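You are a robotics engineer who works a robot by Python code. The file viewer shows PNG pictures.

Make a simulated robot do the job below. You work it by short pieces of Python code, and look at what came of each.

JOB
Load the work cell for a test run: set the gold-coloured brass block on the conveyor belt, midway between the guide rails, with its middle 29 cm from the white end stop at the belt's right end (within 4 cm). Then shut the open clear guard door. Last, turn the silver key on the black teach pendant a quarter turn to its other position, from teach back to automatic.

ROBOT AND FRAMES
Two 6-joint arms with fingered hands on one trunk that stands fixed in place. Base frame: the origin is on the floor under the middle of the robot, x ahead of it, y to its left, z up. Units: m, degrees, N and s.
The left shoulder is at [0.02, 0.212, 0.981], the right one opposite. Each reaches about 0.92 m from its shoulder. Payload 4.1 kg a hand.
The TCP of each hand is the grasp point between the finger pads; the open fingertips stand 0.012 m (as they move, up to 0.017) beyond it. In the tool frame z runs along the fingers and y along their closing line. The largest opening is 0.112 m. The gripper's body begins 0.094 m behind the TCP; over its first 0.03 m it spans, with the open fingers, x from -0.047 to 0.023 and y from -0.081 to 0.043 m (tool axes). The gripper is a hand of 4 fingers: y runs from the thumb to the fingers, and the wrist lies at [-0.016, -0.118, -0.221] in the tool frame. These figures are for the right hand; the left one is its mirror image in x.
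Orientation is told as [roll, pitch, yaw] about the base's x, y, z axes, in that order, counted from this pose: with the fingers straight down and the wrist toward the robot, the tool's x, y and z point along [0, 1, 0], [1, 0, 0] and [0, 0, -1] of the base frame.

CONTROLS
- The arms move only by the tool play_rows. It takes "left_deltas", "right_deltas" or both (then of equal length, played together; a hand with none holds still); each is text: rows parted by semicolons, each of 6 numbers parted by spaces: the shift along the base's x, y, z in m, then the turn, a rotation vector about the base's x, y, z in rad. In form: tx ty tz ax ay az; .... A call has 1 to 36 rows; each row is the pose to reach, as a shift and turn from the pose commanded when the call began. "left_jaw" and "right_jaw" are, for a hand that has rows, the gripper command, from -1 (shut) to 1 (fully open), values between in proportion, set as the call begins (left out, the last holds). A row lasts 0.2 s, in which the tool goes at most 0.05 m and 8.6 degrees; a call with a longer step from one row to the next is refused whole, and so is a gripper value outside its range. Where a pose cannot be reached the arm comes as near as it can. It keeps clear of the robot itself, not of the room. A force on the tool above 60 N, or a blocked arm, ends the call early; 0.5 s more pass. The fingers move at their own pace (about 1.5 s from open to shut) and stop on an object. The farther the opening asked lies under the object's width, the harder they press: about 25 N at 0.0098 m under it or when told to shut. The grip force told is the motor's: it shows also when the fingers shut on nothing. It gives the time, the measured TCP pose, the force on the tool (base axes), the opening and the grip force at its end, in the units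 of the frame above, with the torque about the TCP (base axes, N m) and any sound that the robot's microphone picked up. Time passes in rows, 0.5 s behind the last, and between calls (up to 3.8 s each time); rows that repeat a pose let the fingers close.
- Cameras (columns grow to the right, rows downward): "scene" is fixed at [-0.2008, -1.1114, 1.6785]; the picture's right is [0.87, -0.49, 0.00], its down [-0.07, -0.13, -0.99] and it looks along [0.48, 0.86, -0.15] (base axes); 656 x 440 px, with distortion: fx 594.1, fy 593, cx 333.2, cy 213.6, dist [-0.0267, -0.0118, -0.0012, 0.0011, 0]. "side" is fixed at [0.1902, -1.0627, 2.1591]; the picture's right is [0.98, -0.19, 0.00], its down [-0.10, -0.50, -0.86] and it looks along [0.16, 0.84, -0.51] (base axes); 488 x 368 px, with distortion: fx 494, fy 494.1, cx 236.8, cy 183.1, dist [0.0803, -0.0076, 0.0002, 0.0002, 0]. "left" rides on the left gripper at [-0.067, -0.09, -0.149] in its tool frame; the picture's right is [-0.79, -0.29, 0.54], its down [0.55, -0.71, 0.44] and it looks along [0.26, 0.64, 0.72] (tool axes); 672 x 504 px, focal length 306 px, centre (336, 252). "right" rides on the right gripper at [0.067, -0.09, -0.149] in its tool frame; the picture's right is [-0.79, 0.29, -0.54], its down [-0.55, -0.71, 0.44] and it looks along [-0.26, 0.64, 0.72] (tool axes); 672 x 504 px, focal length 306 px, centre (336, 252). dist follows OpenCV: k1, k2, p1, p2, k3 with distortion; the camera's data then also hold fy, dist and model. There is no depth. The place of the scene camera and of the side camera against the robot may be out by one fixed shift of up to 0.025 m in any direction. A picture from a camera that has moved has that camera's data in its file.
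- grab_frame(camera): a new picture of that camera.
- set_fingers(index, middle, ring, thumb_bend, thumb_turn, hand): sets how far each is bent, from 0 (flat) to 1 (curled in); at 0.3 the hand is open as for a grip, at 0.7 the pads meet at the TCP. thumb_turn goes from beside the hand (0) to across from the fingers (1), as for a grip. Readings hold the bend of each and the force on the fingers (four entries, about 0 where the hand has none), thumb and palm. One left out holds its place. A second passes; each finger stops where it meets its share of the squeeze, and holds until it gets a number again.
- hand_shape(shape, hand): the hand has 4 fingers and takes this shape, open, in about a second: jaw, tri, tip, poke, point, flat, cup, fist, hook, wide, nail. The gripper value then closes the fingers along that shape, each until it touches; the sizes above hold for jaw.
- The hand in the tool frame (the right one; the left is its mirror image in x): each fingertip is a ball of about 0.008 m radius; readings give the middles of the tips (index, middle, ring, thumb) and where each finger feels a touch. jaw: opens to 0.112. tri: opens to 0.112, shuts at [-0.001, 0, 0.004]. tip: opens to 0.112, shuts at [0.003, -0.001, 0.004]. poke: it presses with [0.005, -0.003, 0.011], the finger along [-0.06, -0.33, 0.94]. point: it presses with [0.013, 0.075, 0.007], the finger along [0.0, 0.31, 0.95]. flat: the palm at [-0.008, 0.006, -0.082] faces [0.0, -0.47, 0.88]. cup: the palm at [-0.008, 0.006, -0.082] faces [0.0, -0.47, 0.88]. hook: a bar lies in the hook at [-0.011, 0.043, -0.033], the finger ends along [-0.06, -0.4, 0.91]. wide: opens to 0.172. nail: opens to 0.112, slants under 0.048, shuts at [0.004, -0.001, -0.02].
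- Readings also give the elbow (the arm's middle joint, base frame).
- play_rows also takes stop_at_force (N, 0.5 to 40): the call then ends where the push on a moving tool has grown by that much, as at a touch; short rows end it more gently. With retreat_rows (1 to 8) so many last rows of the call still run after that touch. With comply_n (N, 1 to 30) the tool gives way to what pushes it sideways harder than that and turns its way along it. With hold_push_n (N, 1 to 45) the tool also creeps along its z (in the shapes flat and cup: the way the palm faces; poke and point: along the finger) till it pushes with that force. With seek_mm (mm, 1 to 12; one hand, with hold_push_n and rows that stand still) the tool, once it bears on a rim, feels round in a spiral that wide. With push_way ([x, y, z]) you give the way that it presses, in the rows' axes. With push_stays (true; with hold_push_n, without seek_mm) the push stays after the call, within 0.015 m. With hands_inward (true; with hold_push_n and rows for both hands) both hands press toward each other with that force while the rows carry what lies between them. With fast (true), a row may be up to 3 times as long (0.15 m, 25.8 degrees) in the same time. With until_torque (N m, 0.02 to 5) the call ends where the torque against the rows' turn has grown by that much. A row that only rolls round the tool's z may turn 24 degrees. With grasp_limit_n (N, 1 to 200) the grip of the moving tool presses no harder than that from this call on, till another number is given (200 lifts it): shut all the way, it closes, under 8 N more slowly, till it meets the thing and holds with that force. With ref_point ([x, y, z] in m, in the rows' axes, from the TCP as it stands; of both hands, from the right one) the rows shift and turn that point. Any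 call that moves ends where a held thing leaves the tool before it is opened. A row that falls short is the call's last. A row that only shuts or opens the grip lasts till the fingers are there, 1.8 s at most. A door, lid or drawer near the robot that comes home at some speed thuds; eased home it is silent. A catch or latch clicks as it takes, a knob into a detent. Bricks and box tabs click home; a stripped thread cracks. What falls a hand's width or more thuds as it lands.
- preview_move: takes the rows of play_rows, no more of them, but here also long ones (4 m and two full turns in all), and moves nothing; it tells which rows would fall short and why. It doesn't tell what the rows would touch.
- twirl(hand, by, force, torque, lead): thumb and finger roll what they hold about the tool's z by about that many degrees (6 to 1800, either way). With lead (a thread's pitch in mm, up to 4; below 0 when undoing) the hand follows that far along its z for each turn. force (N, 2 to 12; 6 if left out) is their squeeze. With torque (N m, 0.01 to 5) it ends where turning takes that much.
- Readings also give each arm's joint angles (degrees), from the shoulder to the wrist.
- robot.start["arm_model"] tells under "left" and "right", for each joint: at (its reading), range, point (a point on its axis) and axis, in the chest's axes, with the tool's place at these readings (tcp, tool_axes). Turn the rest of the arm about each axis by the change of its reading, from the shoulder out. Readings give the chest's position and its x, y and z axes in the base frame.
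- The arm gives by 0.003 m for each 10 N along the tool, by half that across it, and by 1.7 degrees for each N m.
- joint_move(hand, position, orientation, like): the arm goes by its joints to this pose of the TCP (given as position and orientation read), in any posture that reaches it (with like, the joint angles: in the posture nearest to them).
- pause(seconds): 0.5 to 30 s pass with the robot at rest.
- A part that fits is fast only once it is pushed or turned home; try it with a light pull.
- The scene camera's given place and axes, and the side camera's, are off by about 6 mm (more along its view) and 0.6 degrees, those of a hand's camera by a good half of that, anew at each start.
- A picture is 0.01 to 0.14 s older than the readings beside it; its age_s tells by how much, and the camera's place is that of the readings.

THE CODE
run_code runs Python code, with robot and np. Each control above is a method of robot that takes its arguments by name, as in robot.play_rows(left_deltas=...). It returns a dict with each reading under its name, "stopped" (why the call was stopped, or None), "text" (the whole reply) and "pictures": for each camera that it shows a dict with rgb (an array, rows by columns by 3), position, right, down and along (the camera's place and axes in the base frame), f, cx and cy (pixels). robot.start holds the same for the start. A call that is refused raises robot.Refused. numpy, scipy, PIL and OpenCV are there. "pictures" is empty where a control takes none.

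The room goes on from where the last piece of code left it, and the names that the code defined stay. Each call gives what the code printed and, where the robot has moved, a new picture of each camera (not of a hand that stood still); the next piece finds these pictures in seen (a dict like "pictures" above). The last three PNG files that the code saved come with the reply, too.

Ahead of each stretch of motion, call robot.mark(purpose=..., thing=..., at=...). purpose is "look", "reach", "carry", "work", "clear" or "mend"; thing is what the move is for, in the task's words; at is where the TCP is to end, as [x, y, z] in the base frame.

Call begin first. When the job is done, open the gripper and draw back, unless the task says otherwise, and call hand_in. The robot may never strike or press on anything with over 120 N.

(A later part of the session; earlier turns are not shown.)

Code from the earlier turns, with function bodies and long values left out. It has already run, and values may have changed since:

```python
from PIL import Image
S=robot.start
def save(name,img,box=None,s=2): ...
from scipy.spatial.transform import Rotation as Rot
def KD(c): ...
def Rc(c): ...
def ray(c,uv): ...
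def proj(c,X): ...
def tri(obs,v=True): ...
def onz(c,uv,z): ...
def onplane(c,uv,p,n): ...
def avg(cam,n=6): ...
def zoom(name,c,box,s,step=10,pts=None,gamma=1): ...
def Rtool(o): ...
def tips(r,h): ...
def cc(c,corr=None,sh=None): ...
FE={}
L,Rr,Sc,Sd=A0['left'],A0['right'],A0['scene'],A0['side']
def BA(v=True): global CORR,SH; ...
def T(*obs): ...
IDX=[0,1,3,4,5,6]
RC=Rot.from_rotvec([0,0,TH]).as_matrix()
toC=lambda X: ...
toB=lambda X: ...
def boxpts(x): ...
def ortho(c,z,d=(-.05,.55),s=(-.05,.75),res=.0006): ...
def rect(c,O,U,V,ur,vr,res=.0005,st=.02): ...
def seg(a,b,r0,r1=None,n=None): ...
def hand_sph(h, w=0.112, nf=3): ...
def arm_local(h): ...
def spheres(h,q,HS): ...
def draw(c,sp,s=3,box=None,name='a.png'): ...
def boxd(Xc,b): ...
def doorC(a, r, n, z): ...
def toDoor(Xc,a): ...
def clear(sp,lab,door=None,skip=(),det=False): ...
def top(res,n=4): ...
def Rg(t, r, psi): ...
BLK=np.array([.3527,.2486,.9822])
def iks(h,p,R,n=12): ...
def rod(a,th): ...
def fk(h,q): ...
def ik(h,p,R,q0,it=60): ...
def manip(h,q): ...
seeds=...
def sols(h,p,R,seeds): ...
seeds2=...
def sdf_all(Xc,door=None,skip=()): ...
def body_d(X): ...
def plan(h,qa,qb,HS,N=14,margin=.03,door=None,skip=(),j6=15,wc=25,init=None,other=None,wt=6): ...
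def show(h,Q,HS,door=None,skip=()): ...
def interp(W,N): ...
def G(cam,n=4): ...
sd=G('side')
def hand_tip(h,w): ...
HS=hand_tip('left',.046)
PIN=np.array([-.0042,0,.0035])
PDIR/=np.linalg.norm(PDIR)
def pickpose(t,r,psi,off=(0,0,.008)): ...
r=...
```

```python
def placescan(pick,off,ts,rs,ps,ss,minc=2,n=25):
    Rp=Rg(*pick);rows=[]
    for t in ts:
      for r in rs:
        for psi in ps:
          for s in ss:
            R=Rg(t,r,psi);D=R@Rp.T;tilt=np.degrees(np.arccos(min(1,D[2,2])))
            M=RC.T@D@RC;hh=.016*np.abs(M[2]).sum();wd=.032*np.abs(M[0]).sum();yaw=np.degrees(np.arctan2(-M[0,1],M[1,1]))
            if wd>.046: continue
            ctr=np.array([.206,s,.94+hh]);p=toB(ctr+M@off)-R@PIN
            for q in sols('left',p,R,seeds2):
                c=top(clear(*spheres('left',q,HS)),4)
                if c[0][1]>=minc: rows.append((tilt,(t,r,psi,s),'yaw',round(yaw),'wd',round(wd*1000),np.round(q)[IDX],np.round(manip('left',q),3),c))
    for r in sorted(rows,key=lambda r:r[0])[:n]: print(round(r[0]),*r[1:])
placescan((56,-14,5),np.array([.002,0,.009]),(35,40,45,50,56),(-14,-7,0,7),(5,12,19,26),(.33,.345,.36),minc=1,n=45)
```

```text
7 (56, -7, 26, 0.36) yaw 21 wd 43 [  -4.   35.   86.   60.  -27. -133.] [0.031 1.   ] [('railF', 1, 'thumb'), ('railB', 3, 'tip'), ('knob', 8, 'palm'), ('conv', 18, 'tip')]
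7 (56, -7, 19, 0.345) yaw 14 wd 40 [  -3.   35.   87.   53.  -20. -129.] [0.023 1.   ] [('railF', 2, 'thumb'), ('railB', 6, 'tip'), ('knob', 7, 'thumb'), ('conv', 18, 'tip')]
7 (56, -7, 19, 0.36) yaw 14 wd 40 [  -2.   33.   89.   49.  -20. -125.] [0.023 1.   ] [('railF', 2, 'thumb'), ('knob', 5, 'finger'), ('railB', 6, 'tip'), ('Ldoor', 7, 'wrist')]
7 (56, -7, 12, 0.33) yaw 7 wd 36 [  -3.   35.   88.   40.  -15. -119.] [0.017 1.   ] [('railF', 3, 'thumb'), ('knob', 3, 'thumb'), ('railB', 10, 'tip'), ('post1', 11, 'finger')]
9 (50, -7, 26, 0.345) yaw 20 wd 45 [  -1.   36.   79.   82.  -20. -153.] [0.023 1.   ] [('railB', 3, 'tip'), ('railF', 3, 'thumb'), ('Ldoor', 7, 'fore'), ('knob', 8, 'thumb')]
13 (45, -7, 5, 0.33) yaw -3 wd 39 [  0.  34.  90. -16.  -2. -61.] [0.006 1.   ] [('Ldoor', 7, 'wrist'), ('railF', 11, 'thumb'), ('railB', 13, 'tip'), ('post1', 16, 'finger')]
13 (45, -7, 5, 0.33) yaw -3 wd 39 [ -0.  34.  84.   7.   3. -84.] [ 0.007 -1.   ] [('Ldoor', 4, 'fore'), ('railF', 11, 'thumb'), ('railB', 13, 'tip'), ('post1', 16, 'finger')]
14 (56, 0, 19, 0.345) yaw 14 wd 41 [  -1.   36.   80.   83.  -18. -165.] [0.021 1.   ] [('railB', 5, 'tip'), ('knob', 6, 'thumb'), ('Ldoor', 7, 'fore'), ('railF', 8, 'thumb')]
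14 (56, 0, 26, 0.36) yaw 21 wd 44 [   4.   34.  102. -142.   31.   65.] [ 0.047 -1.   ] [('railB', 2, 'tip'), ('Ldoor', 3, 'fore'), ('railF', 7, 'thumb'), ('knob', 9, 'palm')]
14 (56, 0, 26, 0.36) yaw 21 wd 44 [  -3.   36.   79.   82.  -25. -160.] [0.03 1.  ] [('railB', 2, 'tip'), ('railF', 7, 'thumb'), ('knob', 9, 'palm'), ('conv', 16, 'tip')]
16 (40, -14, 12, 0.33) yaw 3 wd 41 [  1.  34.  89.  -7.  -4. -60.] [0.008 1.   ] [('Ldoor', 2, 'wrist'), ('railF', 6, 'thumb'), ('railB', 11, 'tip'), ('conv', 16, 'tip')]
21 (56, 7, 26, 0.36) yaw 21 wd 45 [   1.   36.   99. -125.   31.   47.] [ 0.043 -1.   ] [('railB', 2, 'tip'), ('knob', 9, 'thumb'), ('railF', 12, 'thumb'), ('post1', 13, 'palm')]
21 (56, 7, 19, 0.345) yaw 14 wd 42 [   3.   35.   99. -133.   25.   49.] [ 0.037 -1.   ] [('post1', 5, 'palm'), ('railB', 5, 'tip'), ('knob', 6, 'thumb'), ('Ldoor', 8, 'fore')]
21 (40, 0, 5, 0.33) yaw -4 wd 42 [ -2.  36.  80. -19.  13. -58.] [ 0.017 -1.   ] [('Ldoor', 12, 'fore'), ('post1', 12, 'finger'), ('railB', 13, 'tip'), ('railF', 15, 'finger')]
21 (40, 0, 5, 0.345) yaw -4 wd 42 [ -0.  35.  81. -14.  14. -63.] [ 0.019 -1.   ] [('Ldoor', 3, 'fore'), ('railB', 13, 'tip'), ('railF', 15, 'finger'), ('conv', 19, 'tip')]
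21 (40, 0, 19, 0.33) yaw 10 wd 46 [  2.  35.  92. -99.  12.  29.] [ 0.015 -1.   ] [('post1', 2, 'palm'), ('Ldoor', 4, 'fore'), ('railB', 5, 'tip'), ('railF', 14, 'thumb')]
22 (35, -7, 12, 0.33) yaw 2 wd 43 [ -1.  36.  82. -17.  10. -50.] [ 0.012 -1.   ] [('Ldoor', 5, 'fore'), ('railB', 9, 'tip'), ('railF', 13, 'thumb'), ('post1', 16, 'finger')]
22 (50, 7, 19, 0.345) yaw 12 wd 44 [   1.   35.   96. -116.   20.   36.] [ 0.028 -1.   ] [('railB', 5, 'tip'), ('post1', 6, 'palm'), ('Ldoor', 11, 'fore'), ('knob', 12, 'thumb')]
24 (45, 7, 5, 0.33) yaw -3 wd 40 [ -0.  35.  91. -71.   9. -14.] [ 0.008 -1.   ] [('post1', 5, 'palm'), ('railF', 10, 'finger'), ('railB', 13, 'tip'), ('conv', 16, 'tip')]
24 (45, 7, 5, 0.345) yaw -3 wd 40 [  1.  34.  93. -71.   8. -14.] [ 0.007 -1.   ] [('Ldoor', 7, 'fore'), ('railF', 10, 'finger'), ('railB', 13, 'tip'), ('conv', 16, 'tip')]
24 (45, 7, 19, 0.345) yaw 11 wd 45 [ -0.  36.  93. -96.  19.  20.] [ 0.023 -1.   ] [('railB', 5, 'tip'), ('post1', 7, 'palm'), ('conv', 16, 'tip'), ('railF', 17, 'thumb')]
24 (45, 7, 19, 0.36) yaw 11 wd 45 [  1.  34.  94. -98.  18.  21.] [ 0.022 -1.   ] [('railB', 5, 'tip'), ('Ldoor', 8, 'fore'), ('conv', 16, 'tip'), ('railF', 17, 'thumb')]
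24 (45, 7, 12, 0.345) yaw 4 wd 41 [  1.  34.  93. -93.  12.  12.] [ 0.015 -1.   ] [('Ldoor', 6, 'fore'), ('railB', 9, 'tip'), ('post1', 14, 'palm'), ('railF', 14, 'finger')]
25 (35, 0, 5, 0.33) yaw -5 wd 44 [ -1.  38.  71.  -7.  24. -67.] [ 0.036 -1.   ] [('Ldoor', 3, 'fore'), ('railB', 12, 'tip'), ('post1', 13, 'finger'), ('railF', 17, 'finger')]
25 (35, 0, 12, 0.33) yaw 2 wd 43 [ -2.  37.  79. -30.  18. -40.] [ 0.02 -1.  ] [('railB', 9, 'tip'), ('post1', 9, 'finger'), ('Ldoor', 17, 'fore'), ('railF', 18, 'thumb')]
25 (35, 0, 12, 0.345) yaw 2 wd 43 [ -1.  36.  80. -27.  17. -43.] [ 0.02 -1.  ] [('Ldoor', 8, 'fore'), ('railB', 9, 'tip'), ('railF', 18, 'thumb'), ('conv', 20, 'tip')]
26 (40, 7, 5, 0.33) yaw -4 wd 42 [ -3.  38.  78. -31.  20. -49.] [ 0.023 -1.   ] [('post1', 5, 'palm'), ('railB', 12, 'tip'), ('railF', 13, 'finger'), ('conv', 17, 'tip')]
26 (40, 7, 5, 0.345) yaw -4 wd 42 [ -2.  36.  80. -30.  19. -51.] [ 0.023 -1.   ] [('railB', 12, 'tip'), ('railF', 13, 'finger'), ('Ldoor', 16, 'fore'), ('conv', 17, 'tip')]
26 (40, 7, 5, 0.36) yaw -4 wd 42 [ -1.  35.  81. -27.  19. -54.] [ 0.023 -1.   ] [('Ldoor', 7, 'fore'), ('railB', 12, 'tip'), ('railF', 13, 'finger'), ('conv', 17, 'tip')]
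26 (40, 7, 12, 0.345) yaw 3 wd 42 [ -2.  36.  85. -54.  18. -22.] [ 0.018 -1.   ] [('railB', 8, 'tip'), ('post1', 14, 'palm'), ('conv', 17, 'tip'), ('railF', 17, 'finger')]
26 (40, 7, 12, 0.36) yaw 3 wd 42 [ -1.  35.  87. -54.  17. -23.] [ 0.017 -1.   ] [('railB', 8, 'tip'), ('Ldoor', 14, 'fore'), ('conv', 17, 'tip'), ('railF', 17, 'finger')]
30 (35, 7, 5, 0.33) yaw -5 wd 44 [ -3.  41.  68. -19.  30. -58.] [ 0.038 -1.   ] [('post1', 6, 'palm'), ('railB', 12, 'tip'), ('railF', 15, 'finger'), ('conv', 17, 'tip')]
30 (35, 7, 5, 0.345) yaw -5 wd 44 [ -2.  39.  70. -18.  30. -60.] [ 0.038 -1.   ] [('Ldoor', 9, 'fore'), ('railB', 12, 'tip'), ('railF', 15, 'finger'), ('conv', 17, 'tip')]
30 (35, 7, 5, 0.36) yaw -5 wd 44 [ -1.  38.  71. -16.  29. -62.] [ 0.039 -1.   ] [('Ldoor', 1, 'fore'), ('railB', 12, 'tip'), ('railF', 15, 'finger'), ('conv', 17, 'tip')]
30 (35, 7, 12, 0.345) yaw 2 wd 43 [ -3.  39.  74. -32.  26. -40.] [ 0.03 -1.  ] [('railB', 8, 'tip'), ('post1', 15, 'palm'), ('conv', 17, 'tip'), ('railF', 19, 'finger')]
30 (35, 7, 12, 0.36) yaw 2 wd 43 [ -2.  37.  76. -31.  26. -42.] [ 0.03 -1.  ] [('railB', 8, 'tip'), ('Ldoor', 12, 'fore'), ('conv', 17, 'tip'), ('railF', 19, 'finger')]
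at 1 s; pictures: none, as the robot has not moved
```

```python
PICK=(60,-8,2)
p,Rp=pickpose(*PICK,off=(0,0,.008));qg=sols('left',p,Rp,seeds)[0];show('left',[qg],HS)
W=[S['left_joint angles']]
for c,o in [((.03,.36,1.14),(15,15,35)),((.17,.345,1.09),(30,12,15)),((.25,.325,1.07),(44,8,5)),((.30,.28,1.04),(54,0,2)),((.328,.256,1.018),(58,-5,2))]:
    q,e=ik('left',toB(c),Rg(*o),[-1,45,0,60,-10,25,-75]);W.append(q)
show('left',W,HS)
Q=plan('left',W[0],W[-1],HS,N=20,margin=.035,j6=22,init=interp(W,20),wc=15)
print();show('left',Q,HS)
```

```text
[  0  65  25   5  20 -91] [0.352 0.249 0.996] [ 0.023 -1.   ] [('Ocubes', 7, 'finger'), ('Xcube', 10, 'tip'), ('plate', 15, 'tip')] body 276
[-36  -7 106 -40  64  42] [-0.119  0.42   1.182] [ 0.075 -1.   ] [('Ldoor', 80, 'curl'), ('post1', 259, 'finger'), ('knob', 283, 'tip')] body 204
[-22  26  65 -30  73  -7] [0.03 0.36 1.14] [ 0.056 -1.   ] [('Ldoor', 57, 'wrist'), ('post1', 84, 'palm'), ('knob', 144, 'tip')] body 214
[-11  38  53 -27  57 -43] [0.17  0.345 1.09 ] [ 0.04 -1.  ] [('post1', 13, 'palm'), ('Ldoor', 53, 'fore'), ('sensor1', 63, 'tip')] body 256
[ -6  43  50 -21  40 -64] [0.25  0.325 1.07 ] [ 0.035 -1.   ] [('post1', 4, 'palm'), ('Ldoor', 24, 'fore'), ('sensor1', 67, 'thumb')] body 280
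[ -3  50  48 -13  22 -75] [0.3  0.28 1.04] [ 0.028 -1.   ] [('post1', 15, 'palm'), ('Ldoor', 20, 'fore'), ('sensor3', 45, 'tip')] body 297
[ -2  57  39  -4  17 -83] [0.328 0.256 1.018] [ 0.026 -1.   ] [('Ldoor', 19, 'elbow'), ('knob', 23, 'cam'), ('Ocubes', 24, 'tip')] body 290

[-36  -7 106 -40  64  42] [-0.119  0.42   1.182] [ 0.075 -1.   ] [('Ldoor', 80, 'curl'), ('post1', 259, 'finger'), ('knob', 283, 'tip')] body 204
[-34  -2 101 -39  66  36] [-0.098  0.414  1.177] [ 0.076 -1.   ] [('Ldoor', 75, 'palm'), ('post1', 238, 'finger'), ('knob', 263, 'tip')] body 210
[-31   3  96 -38  67  29] [-0.077  0.408  1.171] [ 0.075 -1.   ] [('Ldoor', 75, 'curl'), ('post1', 213, 'curl'), ('knob', 242, 'tip')] body 203
[-29   7  91 -38  69  22] [-0.056  0.402  1.165] [ 0.074 -1.   ] [('Ldoor', 72, 'curl'), ('post1', 188, 'palm'), ('knob', 221, 'tip')] body 200
[-27  12  86 -37  70  15] [-0.034  0.397  1.159] [ 0.071 -1.   ] [('Ldoor', 68, 'curl'), ('post1', 163, 'palm'), ('knob', 201, 'tip')] body 200
[-25  16  81 -36  70   9] [-0.012  0.391  1.152] [ 0.068 -1.   ] [('Ldoor', 61, 'wrist'), ('post1', 139, 'palm'), ('knob', 180, 'tip')] body 203
[-23  20  76 -35  71   2] [0.012 0.387 1.145] [ 0.064 -1.   ] [('Ldoor', 52, 'wrist'), ('post1', 116, 'palm'), ('knob', 160, 'tip')] body 207
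[-21  23  71 -34  70  -5] [0.036 0.383 1.138] [ 0.06 -1.  ] [('Ldoor', 47, 'wrist'), ('post1', 95, 'palm'), ('knob', 141, 'tip')] body 214
[-19  26  67 -34  70 -12] [0.06  0.379 1.132] [ 0.055 -1.   ] [('Ldoor', 43, 'wrist'), ('post1', 77, 'palm'), ('knob', 124, 'tip')] body 221
[-17  29  63 -33  68 -19] [0.086 0.377 1.125] [ 0.051 -1.   ] [('Ldoor', 41, 'wrist'), ('post1', 61, 'palm'), ('knob', 110, 'tip')] body 229
[-15  31  60 -32  66 -26] [0.112 0.375 1.119] [ 0.047 -1.   ] [('Ldoor', 39, 'wrist'), ('post1', 50, 'palm'), ('knob', 101, 'tip')] body 237
[-13  33  57 -31  63 -32] [0.138 0.374 1.114] [ 0.044 -1.   ] [('Ldoor', 38, 'wrist'), ('post1', 42, 'palm'), ('sensor1', 78, 'tip')] body 245
[-11  35  55 -29  59 -39] [0.165 0.372 1.109] [ 0.041 -1.   ] [('post1', 37, 'palm'), ('Ldoor', 39, 'wrist'), ('sensor1', 54, 'tip')] body 253
[ -9  37  53 -28  55 -45] [0.192 0.369 1.104] [ 0.038 -1.   ] [('post1', 33, 'palm'), ('Ldoor', 36, 'fore'), ('sensor1', 38, 'tip')] body 260
[ -8  38  51 -28  50 -51] [0.219 0.362 1.099] [ 0.036 -1.   ] [('Ldoor', 29, 'fore'), ('post1', 30, 'palm'), ('sensor1', 39, 'tip')] body 268
[ -6  41  50 -27  44 -56] [0.246 0.352 1.093] [ 0.033 -1.   ] [('Ldoor', 22, 'fore'), ('post1', 23, 'palm'), ('sensor1', 48, 'thumb')] body 275
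[ -5  44  48 -25  38 -62] [0.272 0.334 1.083] [ 0.031 -1.   ] [('post1', 19, 'palm'), ('Ldoor', 20, 'fore'), ('sensor1', 62, 'thumb')] body 283
[ -4  47  46 -22  32 -67] [0.293 0.313 1.071] [ 0.028 -1.   ] [('Ldoor', 19, 'fore'), ('post1', 22, 'palm'), ('sensor1', 79, 'thumb')] body 290
[ -3  51  43 -18  26 -72] [0.308 0.291 1.056] [ 0.026 -1.   ] [('Ldoor', 21, 'fore'), ('post1', 24, 'palm'), ('sensor3', 61, 'tip')] body 297
[ -3  54  41 -11  22 -77] [0.32  0.271 1.038] [ 0.026 -1.   ] [('Ldoor', 21, 'elbow'), ('post1', 25, 'palm'), ('sensor3', 44, 'tip')] body 294
[ -2  57  39  -4  17 -83] [0.328 0.256 1.018] [ 0.026 -1.   ] [('Ldoor', 19, 'elbow'), ('knob', 23, 'cam'), ('Ocubes', 24, 'tip')] body 290
at 1 s; pictures: none, as the robot has not moved
```

```python
LAST=r if isinstance(r,dict) else None
LAST=robot.grab_frame(camera='left');print(LAST.keys())
ST={h:dict(p=np.array(S[h+'_position']),R=Rtool(S[h+'_orientation']),q=np.array(S[h+'_joint angles'])) for h in('left','right')}
CMD={h:(ST[h]['p'].copy(),ST[h]['R'].copy()) for h in ST}
def upd(r):
    for h in ST:
        ST[h]=dict(p=np.array(r[h+'_position']),R=Rtool(r[h+'_orientation']),q=np.array(r[h+'_joint angles']))
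def resample(poses,dp=.035,da=6.5,ease=True,n=None):
    P=np.array([p for p,R in poses]);Rs=Rot.from_matrix(np.array([R for p,R in poses]))
    c=np.maximum(np.linalg.norm(np.diff(P,axis=0),axis=1)/dp,np.degrees((Rs[1:]*Rs[:-1].inv()).magnitude())/da)+1e-9
    u=np.r_[0,np.cumsum(c)];U=u[-1]
    from scipy.spatial.transform import Slerp
    if n is None: n=int(np.ceil(U+(2 if ease else 0)))
    v=np.ones(n)
    if ease and n>=4: v[0]=v[-1]=.35;v[1]=v[-2]=.75
    uu=np.minimum(np.cumsum(v)/v.sum()*U,U)
    sl=Slerp(u,Rs)
    return [(np.array([np.interp(x,u,P[:,j]) for j in range(3)]),sl(x).as_matrix()) for x in uu]
def jposes(h,Q,sub=4):
    from scipy.interpolate import CubicSpline
    Q=np.array(Q);cs=CubicSpline(np.arange(len(Q)),Q,bc_type='natural')
    return [fk(h,q)[:2] for q in cs(np.linspace(0,len(Q)-1,(len(Q)-1)*sub+1))]
def rowtxt(h,poses):
    p0,R0_=CMD[h]
    return '; '.join(' '.join('%.5f'%x for x in np.r_[p-p0,Rot.from_matrix(R@R0_.T).as_rotvec()]) for p,R in poses)
def brief(r,hs):
    print('t',r['time_s'],'stopped',r['stopped'])
    for h in hs:
        print(h,'cell',toC(ST[h]['p']),'err mm',np.round(1000*(ST[h]['p']-CMD[h][0]),1),'deg',round(np.degrees(Rot.from_matrix(ST[h]['R']@CMD[h][1].T).magnitude()),2),'q',ST[h]['q'][IDX])
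        print('  F',r[h+'_force'],'M',r[h+'_wrist_torque'],'open',r[h+'_opening'],'grip',r[h+'_gripper_force'],'ff',r[h+'_finger forces'],'tips',r[h+'_fingertips'])
        a,b=fk(h,ST[h]['q'])[:2];print('  fk err',np.round(1000*(a-ST[h]['p']),1),round(np.degrees(Rot.from_matrix(b@ST[h]['R'].T).magnitude()),2))
    std=('time_s','left_','right_','chest')
    for ln in r['text'].split('\n'):
        if not ln.startswith(std) or 'touch' in ln: print('>',ln)
def play(left=None,right=None,**kw):
    a={}
    if left is not None: a['left_deltas']=rowtxt('left',left)
    if right is not None: a['right_deltas']=rowtxt('right',right)
    r=robot.play_rows(**a,**kw);upd(r);hs=[]
    for h,ps in(('left',left),('right',right)):
        if ps is None: continue
        hs.append(h);CMD[h]=(ps[-1][0].copy(),ps[-1][1].copy())
    brief(r,hs)
    if r['stopped']:
        for h in hs: CMD[h]=(ST[h]['p'].copy(),ST[h]['R'].copy())
    return r
def prev(h,poses): print(robot.preview_move(**{h+'_deltas':rowtxt(h,poses)})['text'])
def sim(h,poses,HS,door=None,skip=(),q=None):
    q=ST[h]['q'] if q is None else q;Qs=[]
    for p,R in poses:
        q,e=ik(h,p,R,q);Qs.append(q)
        if e>3e-4: print('IK short',e)
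    show(h,Qs,HS,door,skip);return Qs
jaw=lambda w:2*w/.112-1
QIN=Q
ps=resample(jposes('left',Q[:12]));print(len(ps));prev('left',ps)
full=resample(jposes('left',np.r_[Q,[qg]]));prev('left',full)
```

```text
dict_keys(['stopped', 'text', 'taken', 'pictures'])
11
every row is in reach
left fingertips at the last pose, as now bent (base frame): [[0.679, 0.27, 1.091], [0.628, 0.31, 1.152], [0.635, 0.321, 1.163], [0.586, 0.347, 1.128]]
every row is in reach
left fingertips at the last pose, as now bent (base frame): [[0.917, 0.266, 0.993], [0.854, 0.322, 1.02], [0.855, 0.328, 1.035], [0.849, 0.373, 0.986]]
at 1 s; pictures: scene, side
```

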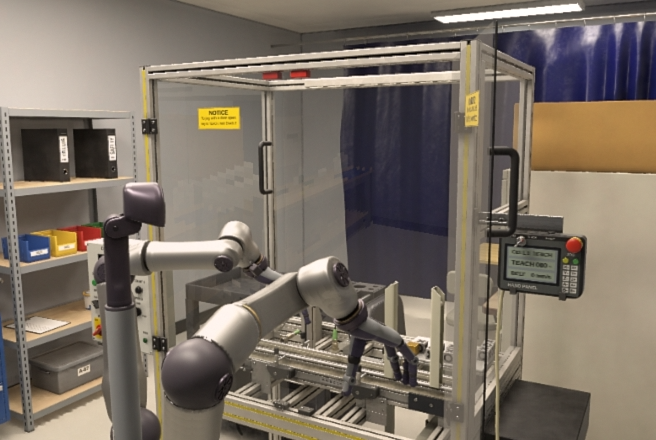

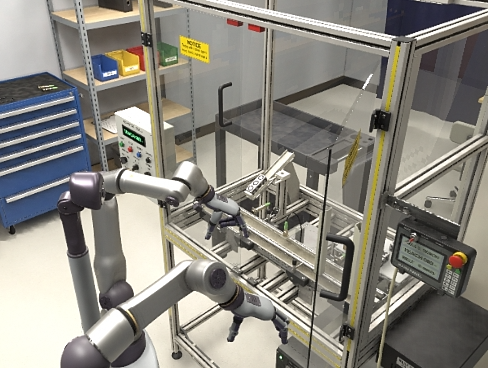

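```python
robot.mark(purpose='reach',thing='gold-coloured brass block',at=[0.881,0.317,0.99])
r=play(left=ps,left_jaw=jaw(.05))
L1=G('left');Sd1=G('side');Sc1=G('scene')
zoom('a.png',L1,(0,0,672,504),2.3,step=40)
```

```text
t 3.7 stopped None
left cell [0.14   0.374  1.1151] err mm [1.3 1.  1.3] deg 0.35 q [-12.7  33.2  56.1 -30.1  63.2 -33. ]
  F [-0.8, 0.4, -0.1] M [0.0, -0.01, -0.01] open 0.0477 grip 0.0 ff [0.0, 0.1, 0.1, 0.0, 0.0, 0.0] tips [[-0.0085, 0.0324, 0.0052], [0.0116, -0.016, -0.0348], [0.0269, -0.0216, -0.0445], [0.0002, -0.034, 0.0033]]
  fk err [-1.   1.2 -0.7] 0.23
> left joints allow a turn about the tool's z of: [10.0, -130.0]
at 4 s; pictures: scene, left, side, a.png
```

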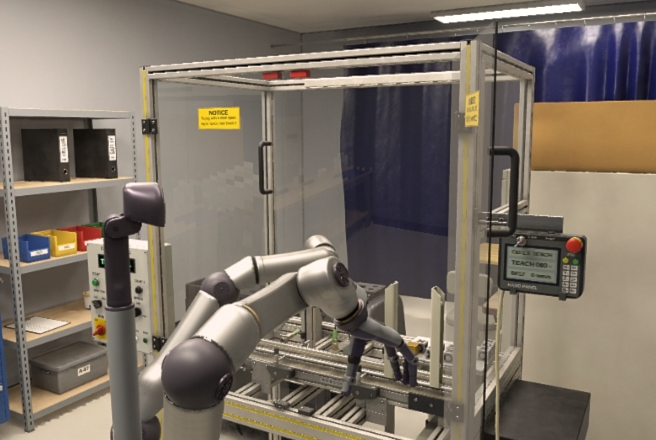

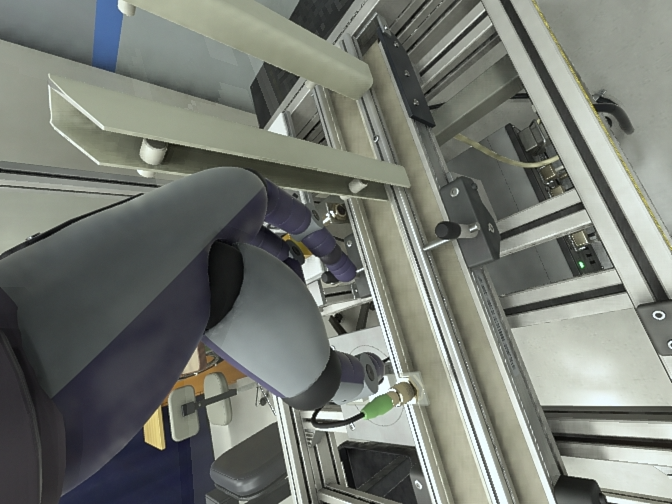

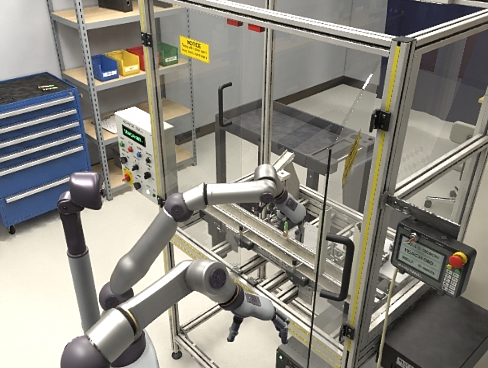

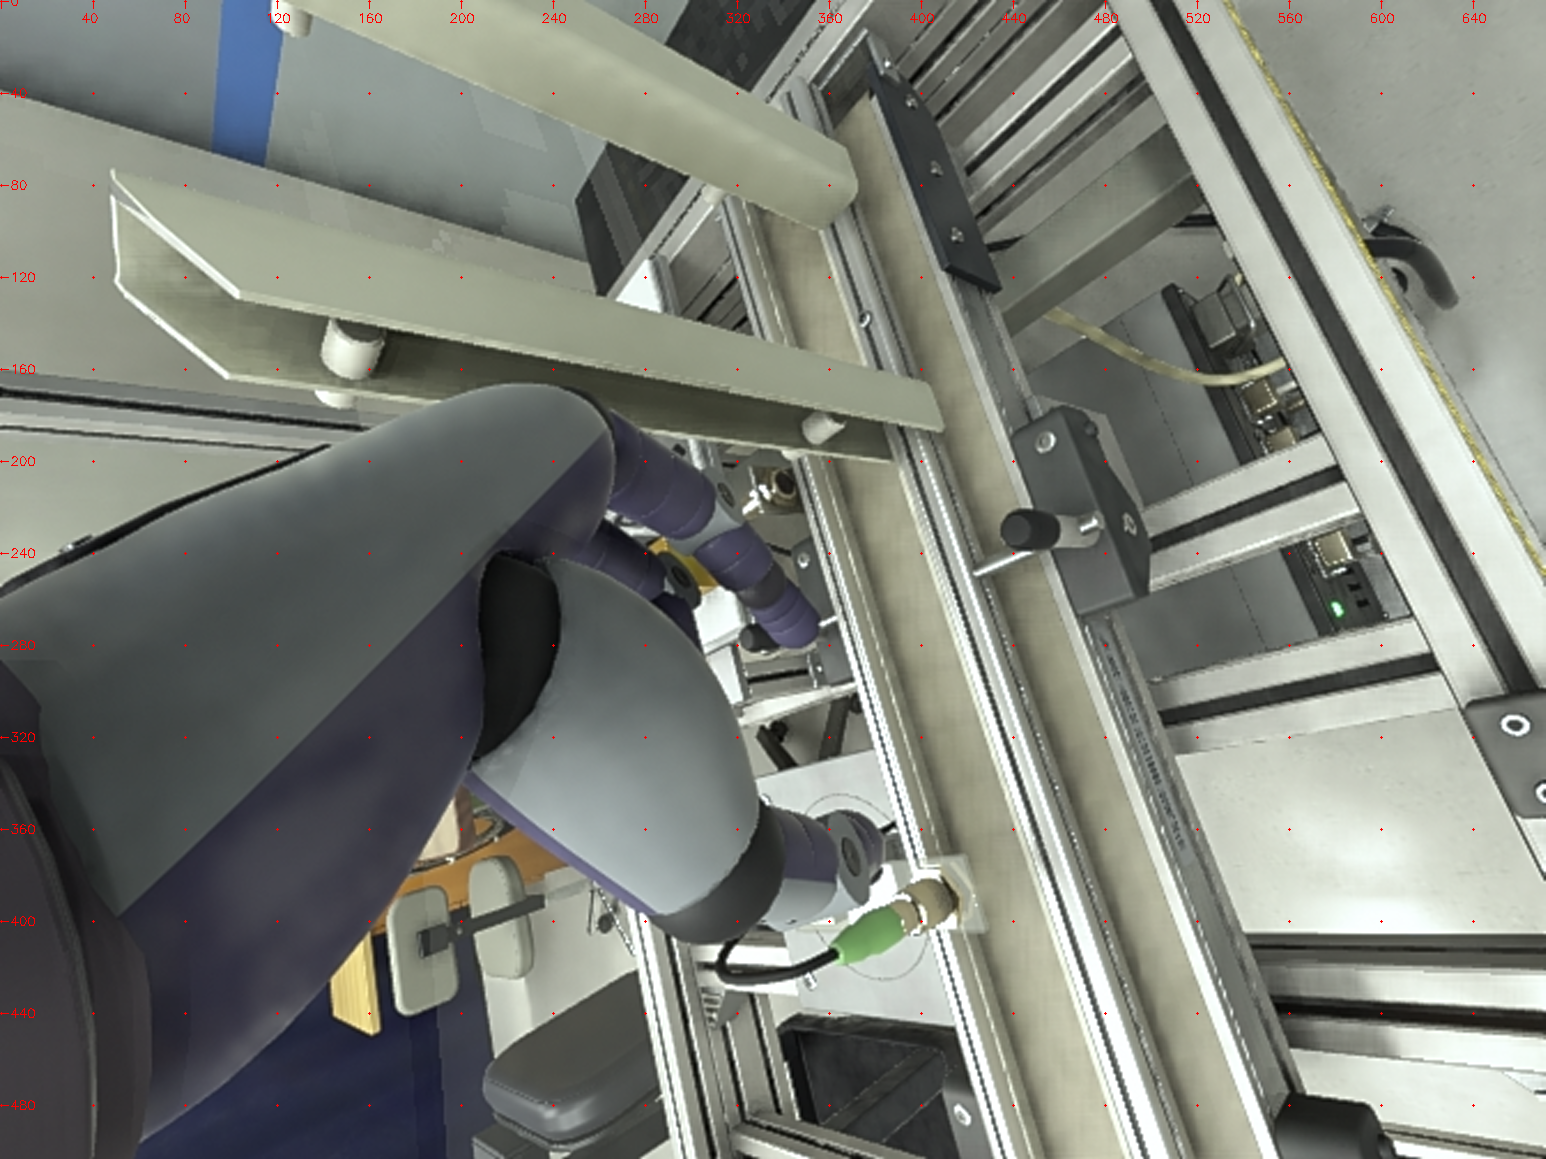

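```python
zoom('a.png',L1,(270,170,510,330),6)
zoom('b.png',L1,(290,10,450,170),8)
zoom('c.png',Sd1,(230,160,360,300),9)
```

```text
at 4 s; pictures: a.png, b.png, c.png
```

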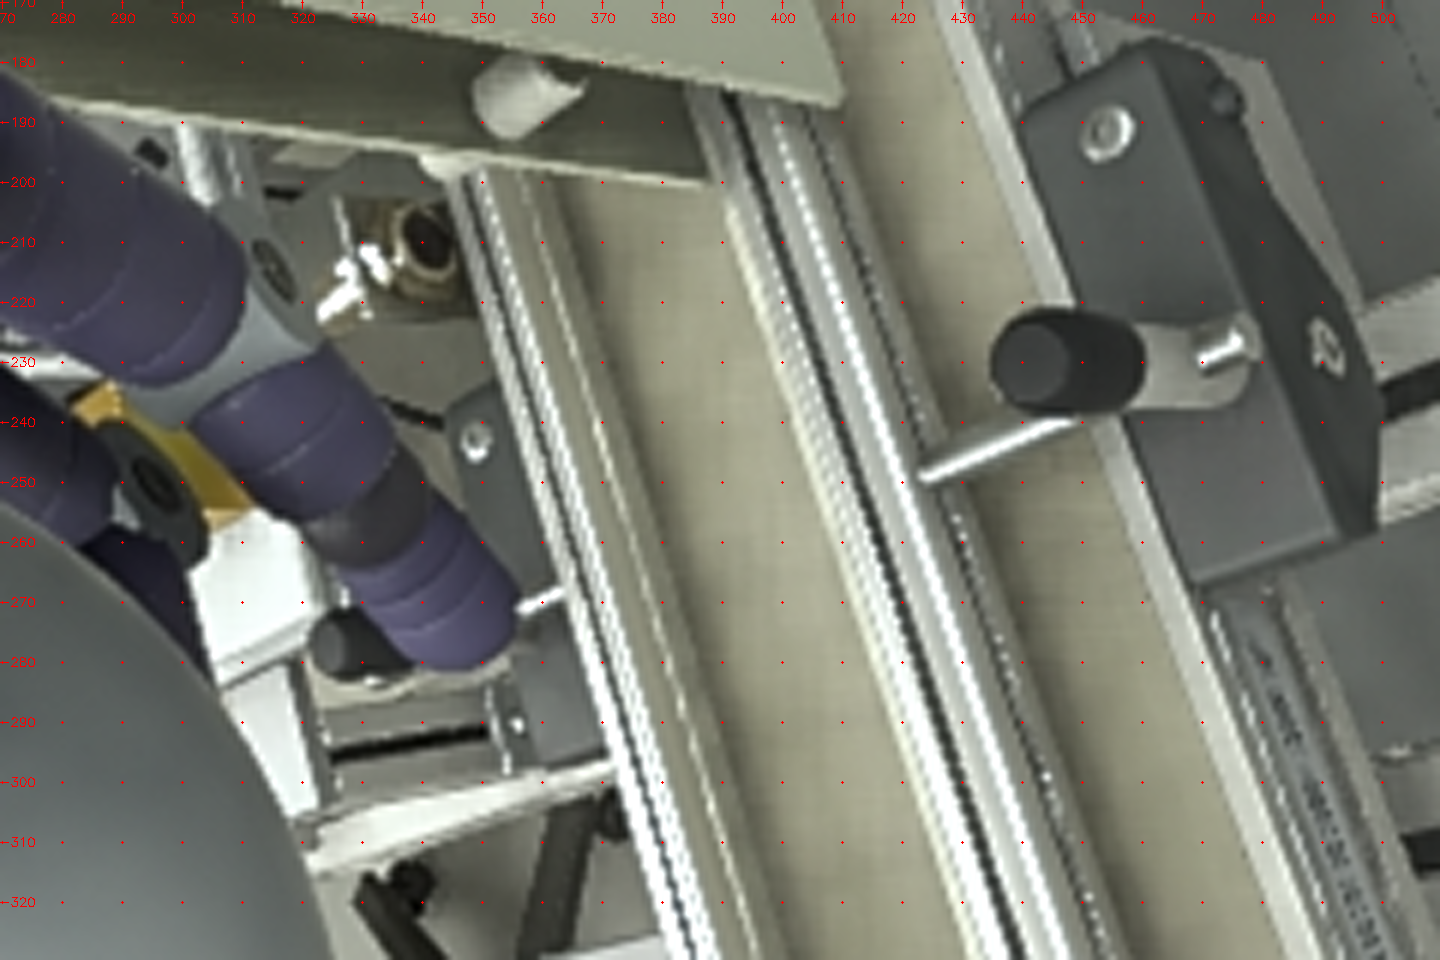

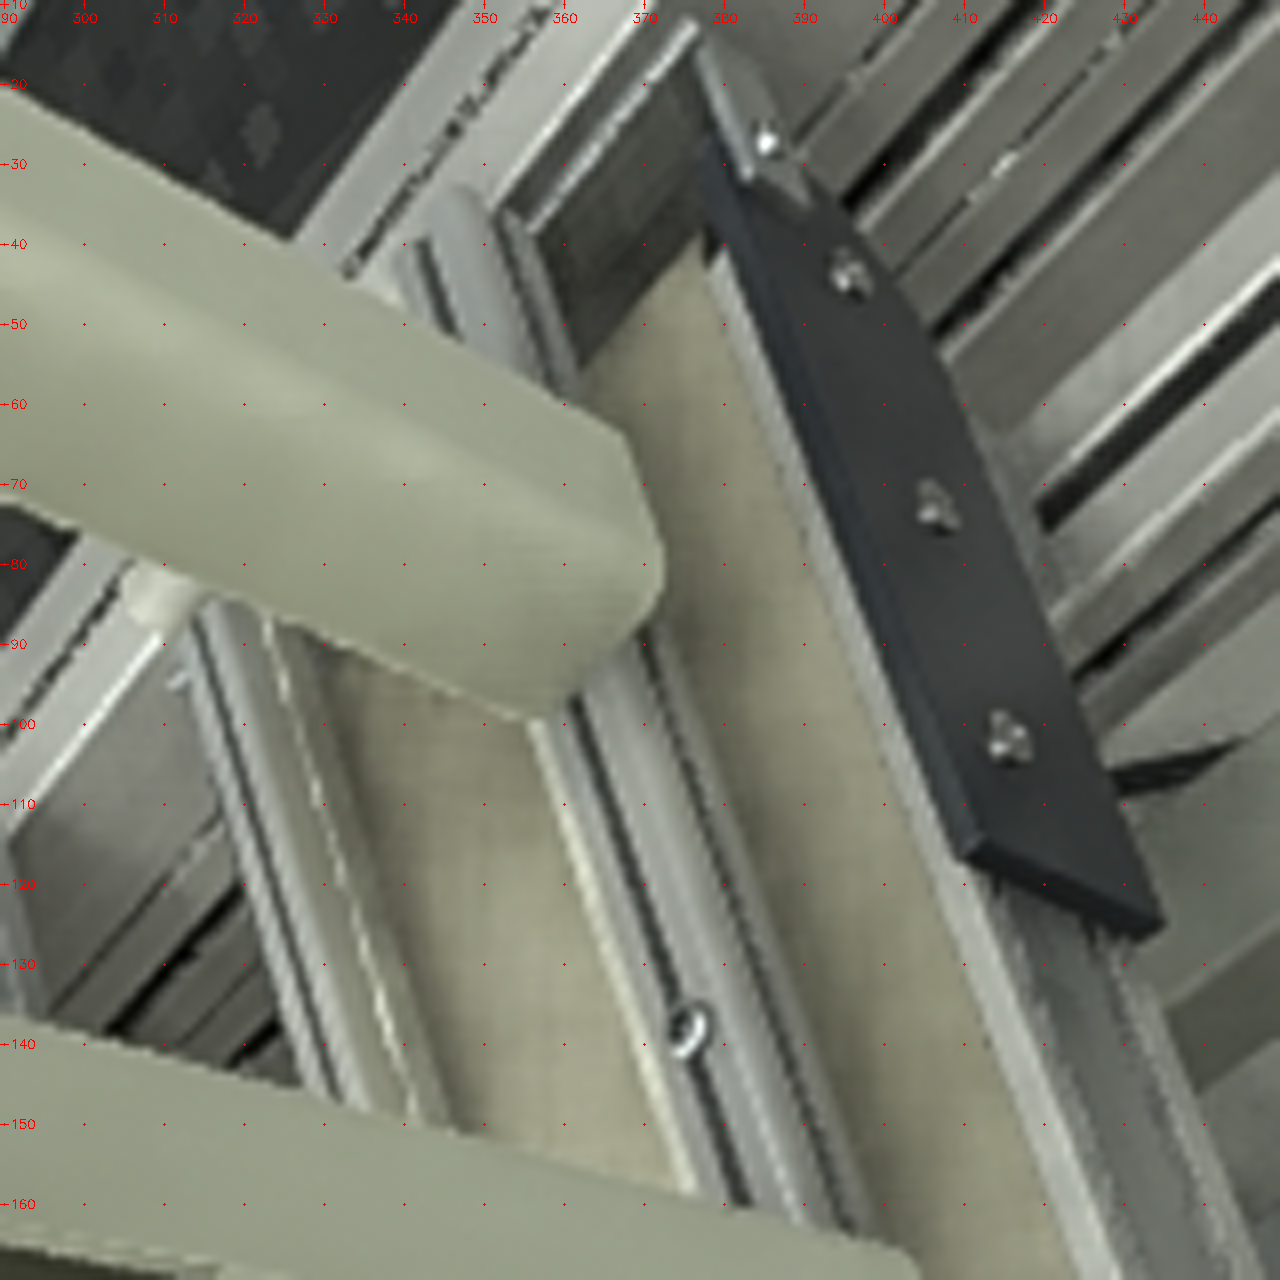

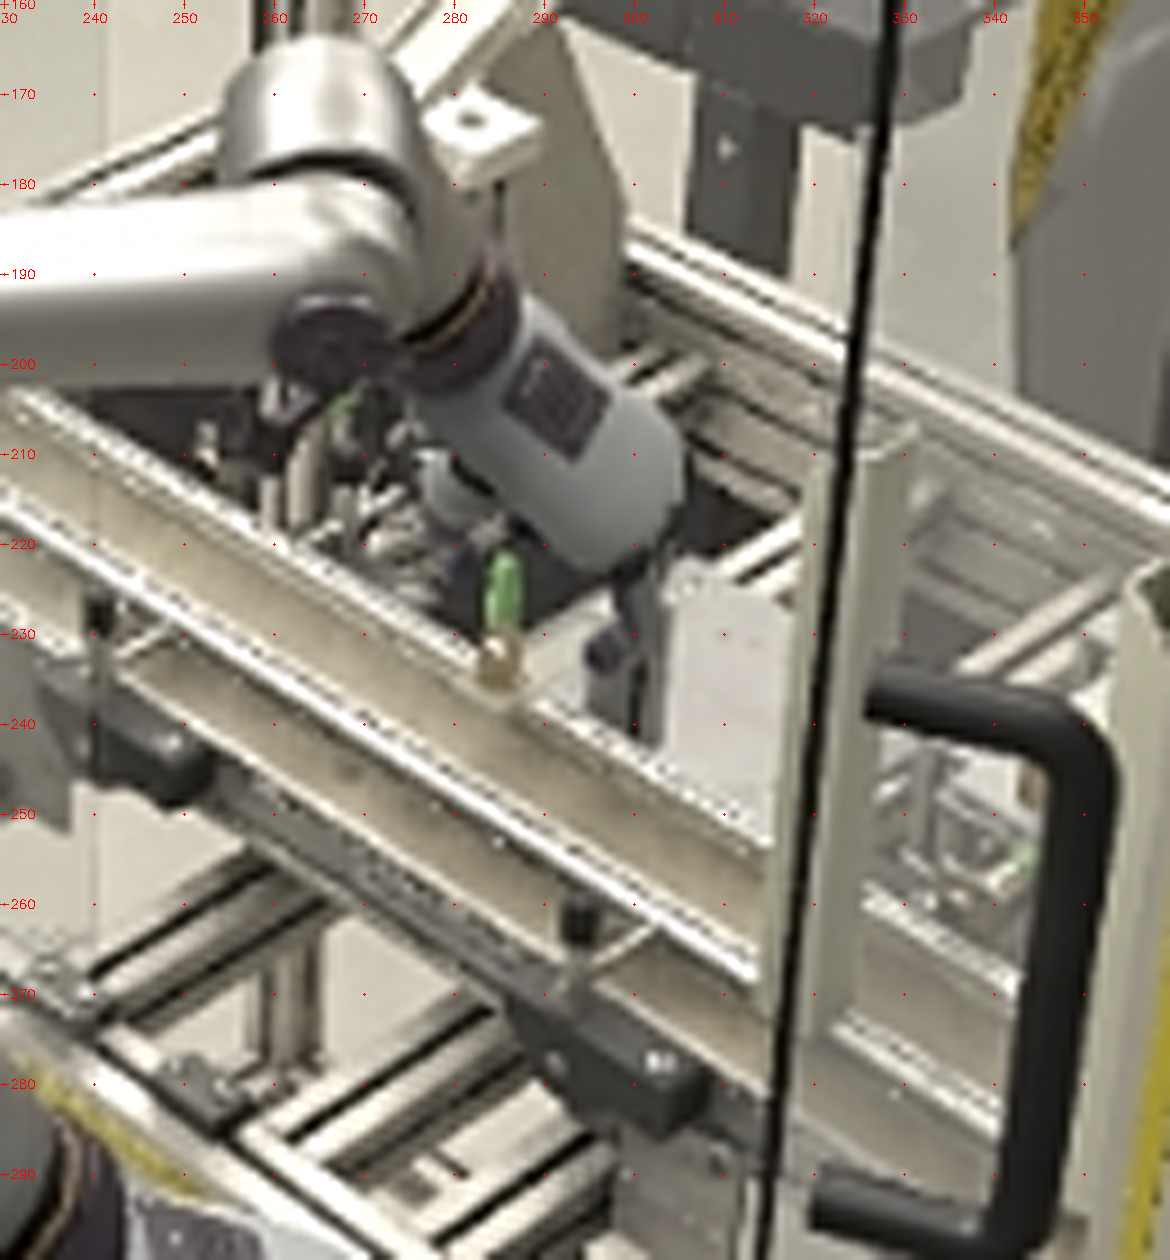

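```python
FE['s1'].append((L1,(415.3,102.3)));FE['s2'].append((L1,(406.3,73.2)));FE['s3'].append((L1,(395.7,44)))
FE['bt'].append((L1,(454,191.8)));FE['bf'].append((L1,(490.8,227.3)));FE['rs'].append((L1,(375.5,138.3)));FE['led'].append((L1,(581.2,264.5)))
FE['catch1']=[(L,(371.5,334.7)),(L1,(658.3,315))]
FE['knobtop']=[(L1,(441.5,230.5)),(Sd1,(294,259.3))]
FE['p1botFL']=[(L,(348.5,202.5)),(L1,(409.7,187)),(Rr,(77,19))]
FE['p1botBL']=[(L,(338,199)),(L1,(387.5,200.5))]
FE['p1topFL']=[(L,(240,86.5)),(L1,(104,129))]
FE['blkFLb']=[(L,(287.8,188.5)),(L1,(311.5,255))]
FE['green1'].append((L1,(378,406.5)))
del FE['p1topFL']
PT=BA()
for k in PT: print(k,toC(PT[k]))
print('back knob',toC(onz(cc(L1),(326,277),PT['knobtop'][2])))
Image.fromarray(ortho(L1,.962,(.08,.42),(.15,.55),.0003)).save('a.png')
Image.fromarray(ortho(L,.962,(.08,.42),(.0,.4),.0003)).save('b.png')
```

```text
s1 [0.7478 0.1216 0.9248] [-0.1  0.1  0.1 -0.2 -0.   0.2  0.1 -0. ]
s2 [0.7713 0.0833 0.9192] [-0.2 -0.   0.2  0.  -0.  -0.1  0.2  0. ]
s3 [0.7962 0.0431 0.9167] [-0.2 -0.3  0.1 -0.   0.3  0.1]
bt [0.6734 0.2225 0.9401] [ 0.7 -0.3 -0.5  0.1  0.2  0.1 -0.3  0.1]
bf [0.64   0.2534 0.9172] [ 0.1  0.  -0.  -0.1  0.2  0.  -0.1  0.1  0.   0. ]
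led [0.6395 0.3223 0.417 ] [ 0.2 -0.1  0.4  0.1  0.1 -0.5  0.1  0.5]
rs [0.7674 0.1686 0.964 ] [-0.2 -0.1 -0.2  0.3 -0.2 -0.1]
green1 [0.6573 0.4153 1.0372] [-0.2  0.  -0.   0.1 -0.1 -0. ]
green2 [0.6507 0.6681 0.9698] [-0.2 -0.1  0.2  0.2]
estop [ 0.8242 -0.3022  1.4269] [ 0.1  0.1 -0.1 -0.1]
yel [ 0.8348 -0.2753  1.3881] [-0.1 -0.   0.1  0.1]
grn [ 0.8431 -0.2945  1.3886] [ 0.  0. -0. -0.]
scrTL [ 0.7719 -0.1676  1.4071] [ 0.1  0.1 -0.1 -0.1]
scrBR [ 0.8273 -0.2603  1.3348] [-0. -0.  0.  0.]
scrTR [ 0.8271 -0.261   1.4089] [-0.1 -0.1  0.1  0.1]
scrBL [ 0.7717 -0.1685  1.3336] [ 0.2  0.1 -0.2 -0.1]
hTop [ 0.4627 -0.4223  1.6343] [-0.1 -0.1  0.1  0.1]
hBot [ 0.4622 -0.4246  1.5052] [-0.3 -0.1  0.3  0.2]
doorTop [ 0.4385 -0.4534  1.8219] [ 0.2  0.1 -0.2 -0.2]
catch1 [0.513  0.3062 0.8788] [-0.4  0.4 -0.  -0.3]
knobtop [0.6469 0.259  0.9988] [ 0.   0.   0.1 -0.1]
p1botFL [0.7118 0.2215 0.9619] [-0.   0.3 -0.  -0.1  0.1 -0.1]
p1botBL [0.7445 0.2375 0.9554] [-0.   0.2 -0.1 -0.1]
blkFLb [0.8725 0.3288 0.9585] [ 0.  -0.1  0.   0. ]
known scene [ 0.1 -0.2]
known side [-0.3 -0.4]
known scene [-0.1  0.1]
known side [-0.8 -0.1]
known side [-0.1  0.2]
known scene [ 0.5 -0.4]
known scene [0.3 0.2]
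known side [-0.3  0.7]
{'scene': array([ 0.0022, -0.001 ,  0.0034, -0.0013, -0.0013, -0.0029]), 'side': array([-0.0029,  0.0014,  0.0005,  0.004 ,  0.0005,  0.0009]), 'left': array([-0.0018, -0.0012,  0.0009,  0.0028, -0.0012, -0.0018]), 'right': array([-0.0007,  0.0006, -0.004 , -0.0005, -0.0031,  0.0049])} [-0.0043 -0.0024 -0.0041]
s1 [0.1329 0.1544 0.9248]
s2 [0.1323 0.1095 0.9192]
s3 [0.1319 0.0623 0.9167]
bt [0.1239 0.2795 0.9401]
bf [0.1123 0.3235 0.9172]
led [0.1486 0.382  0.417 ]
rs [0.1746 0.1837 0.964 ]
green1 [0.2133 0.4511 1.0372]
green2 [0.3429 0.6683 0.9698]
estop [-0.0289 -0.2446  1.4269]
yel [-0.0056 -0.2275  1.3881]
grn [-0.0088 -0.2482  1.3886]
scrTL [-0.0012 -0.1028  1.4071]
scrBR [-0.004  -0.2108  1.3348]
scrTR [-0.0045 -0.2113  1.4089]
scrBL [-0.0019 -0.1036  1.3336]
hTop [-0.3987 -0.1529  1.6343]
hBot [-0.4003 -0.1546  1.5052]
doorTop [-0.4357 -0.1663  1.8219]
catch1 [0.0331 0.436  0.8788]
knobtop [0.121  0.3245 0.9988]
p1botFL [0.1559 0.2581 0.9619]
p1botBL [0.192  0.2542 0.9554]
blkFLb [0.349  0.2629 0.9585]
back knob [0.2818 0.3151 0.9988]
at 4 s; pictures: a.png, b.png
```

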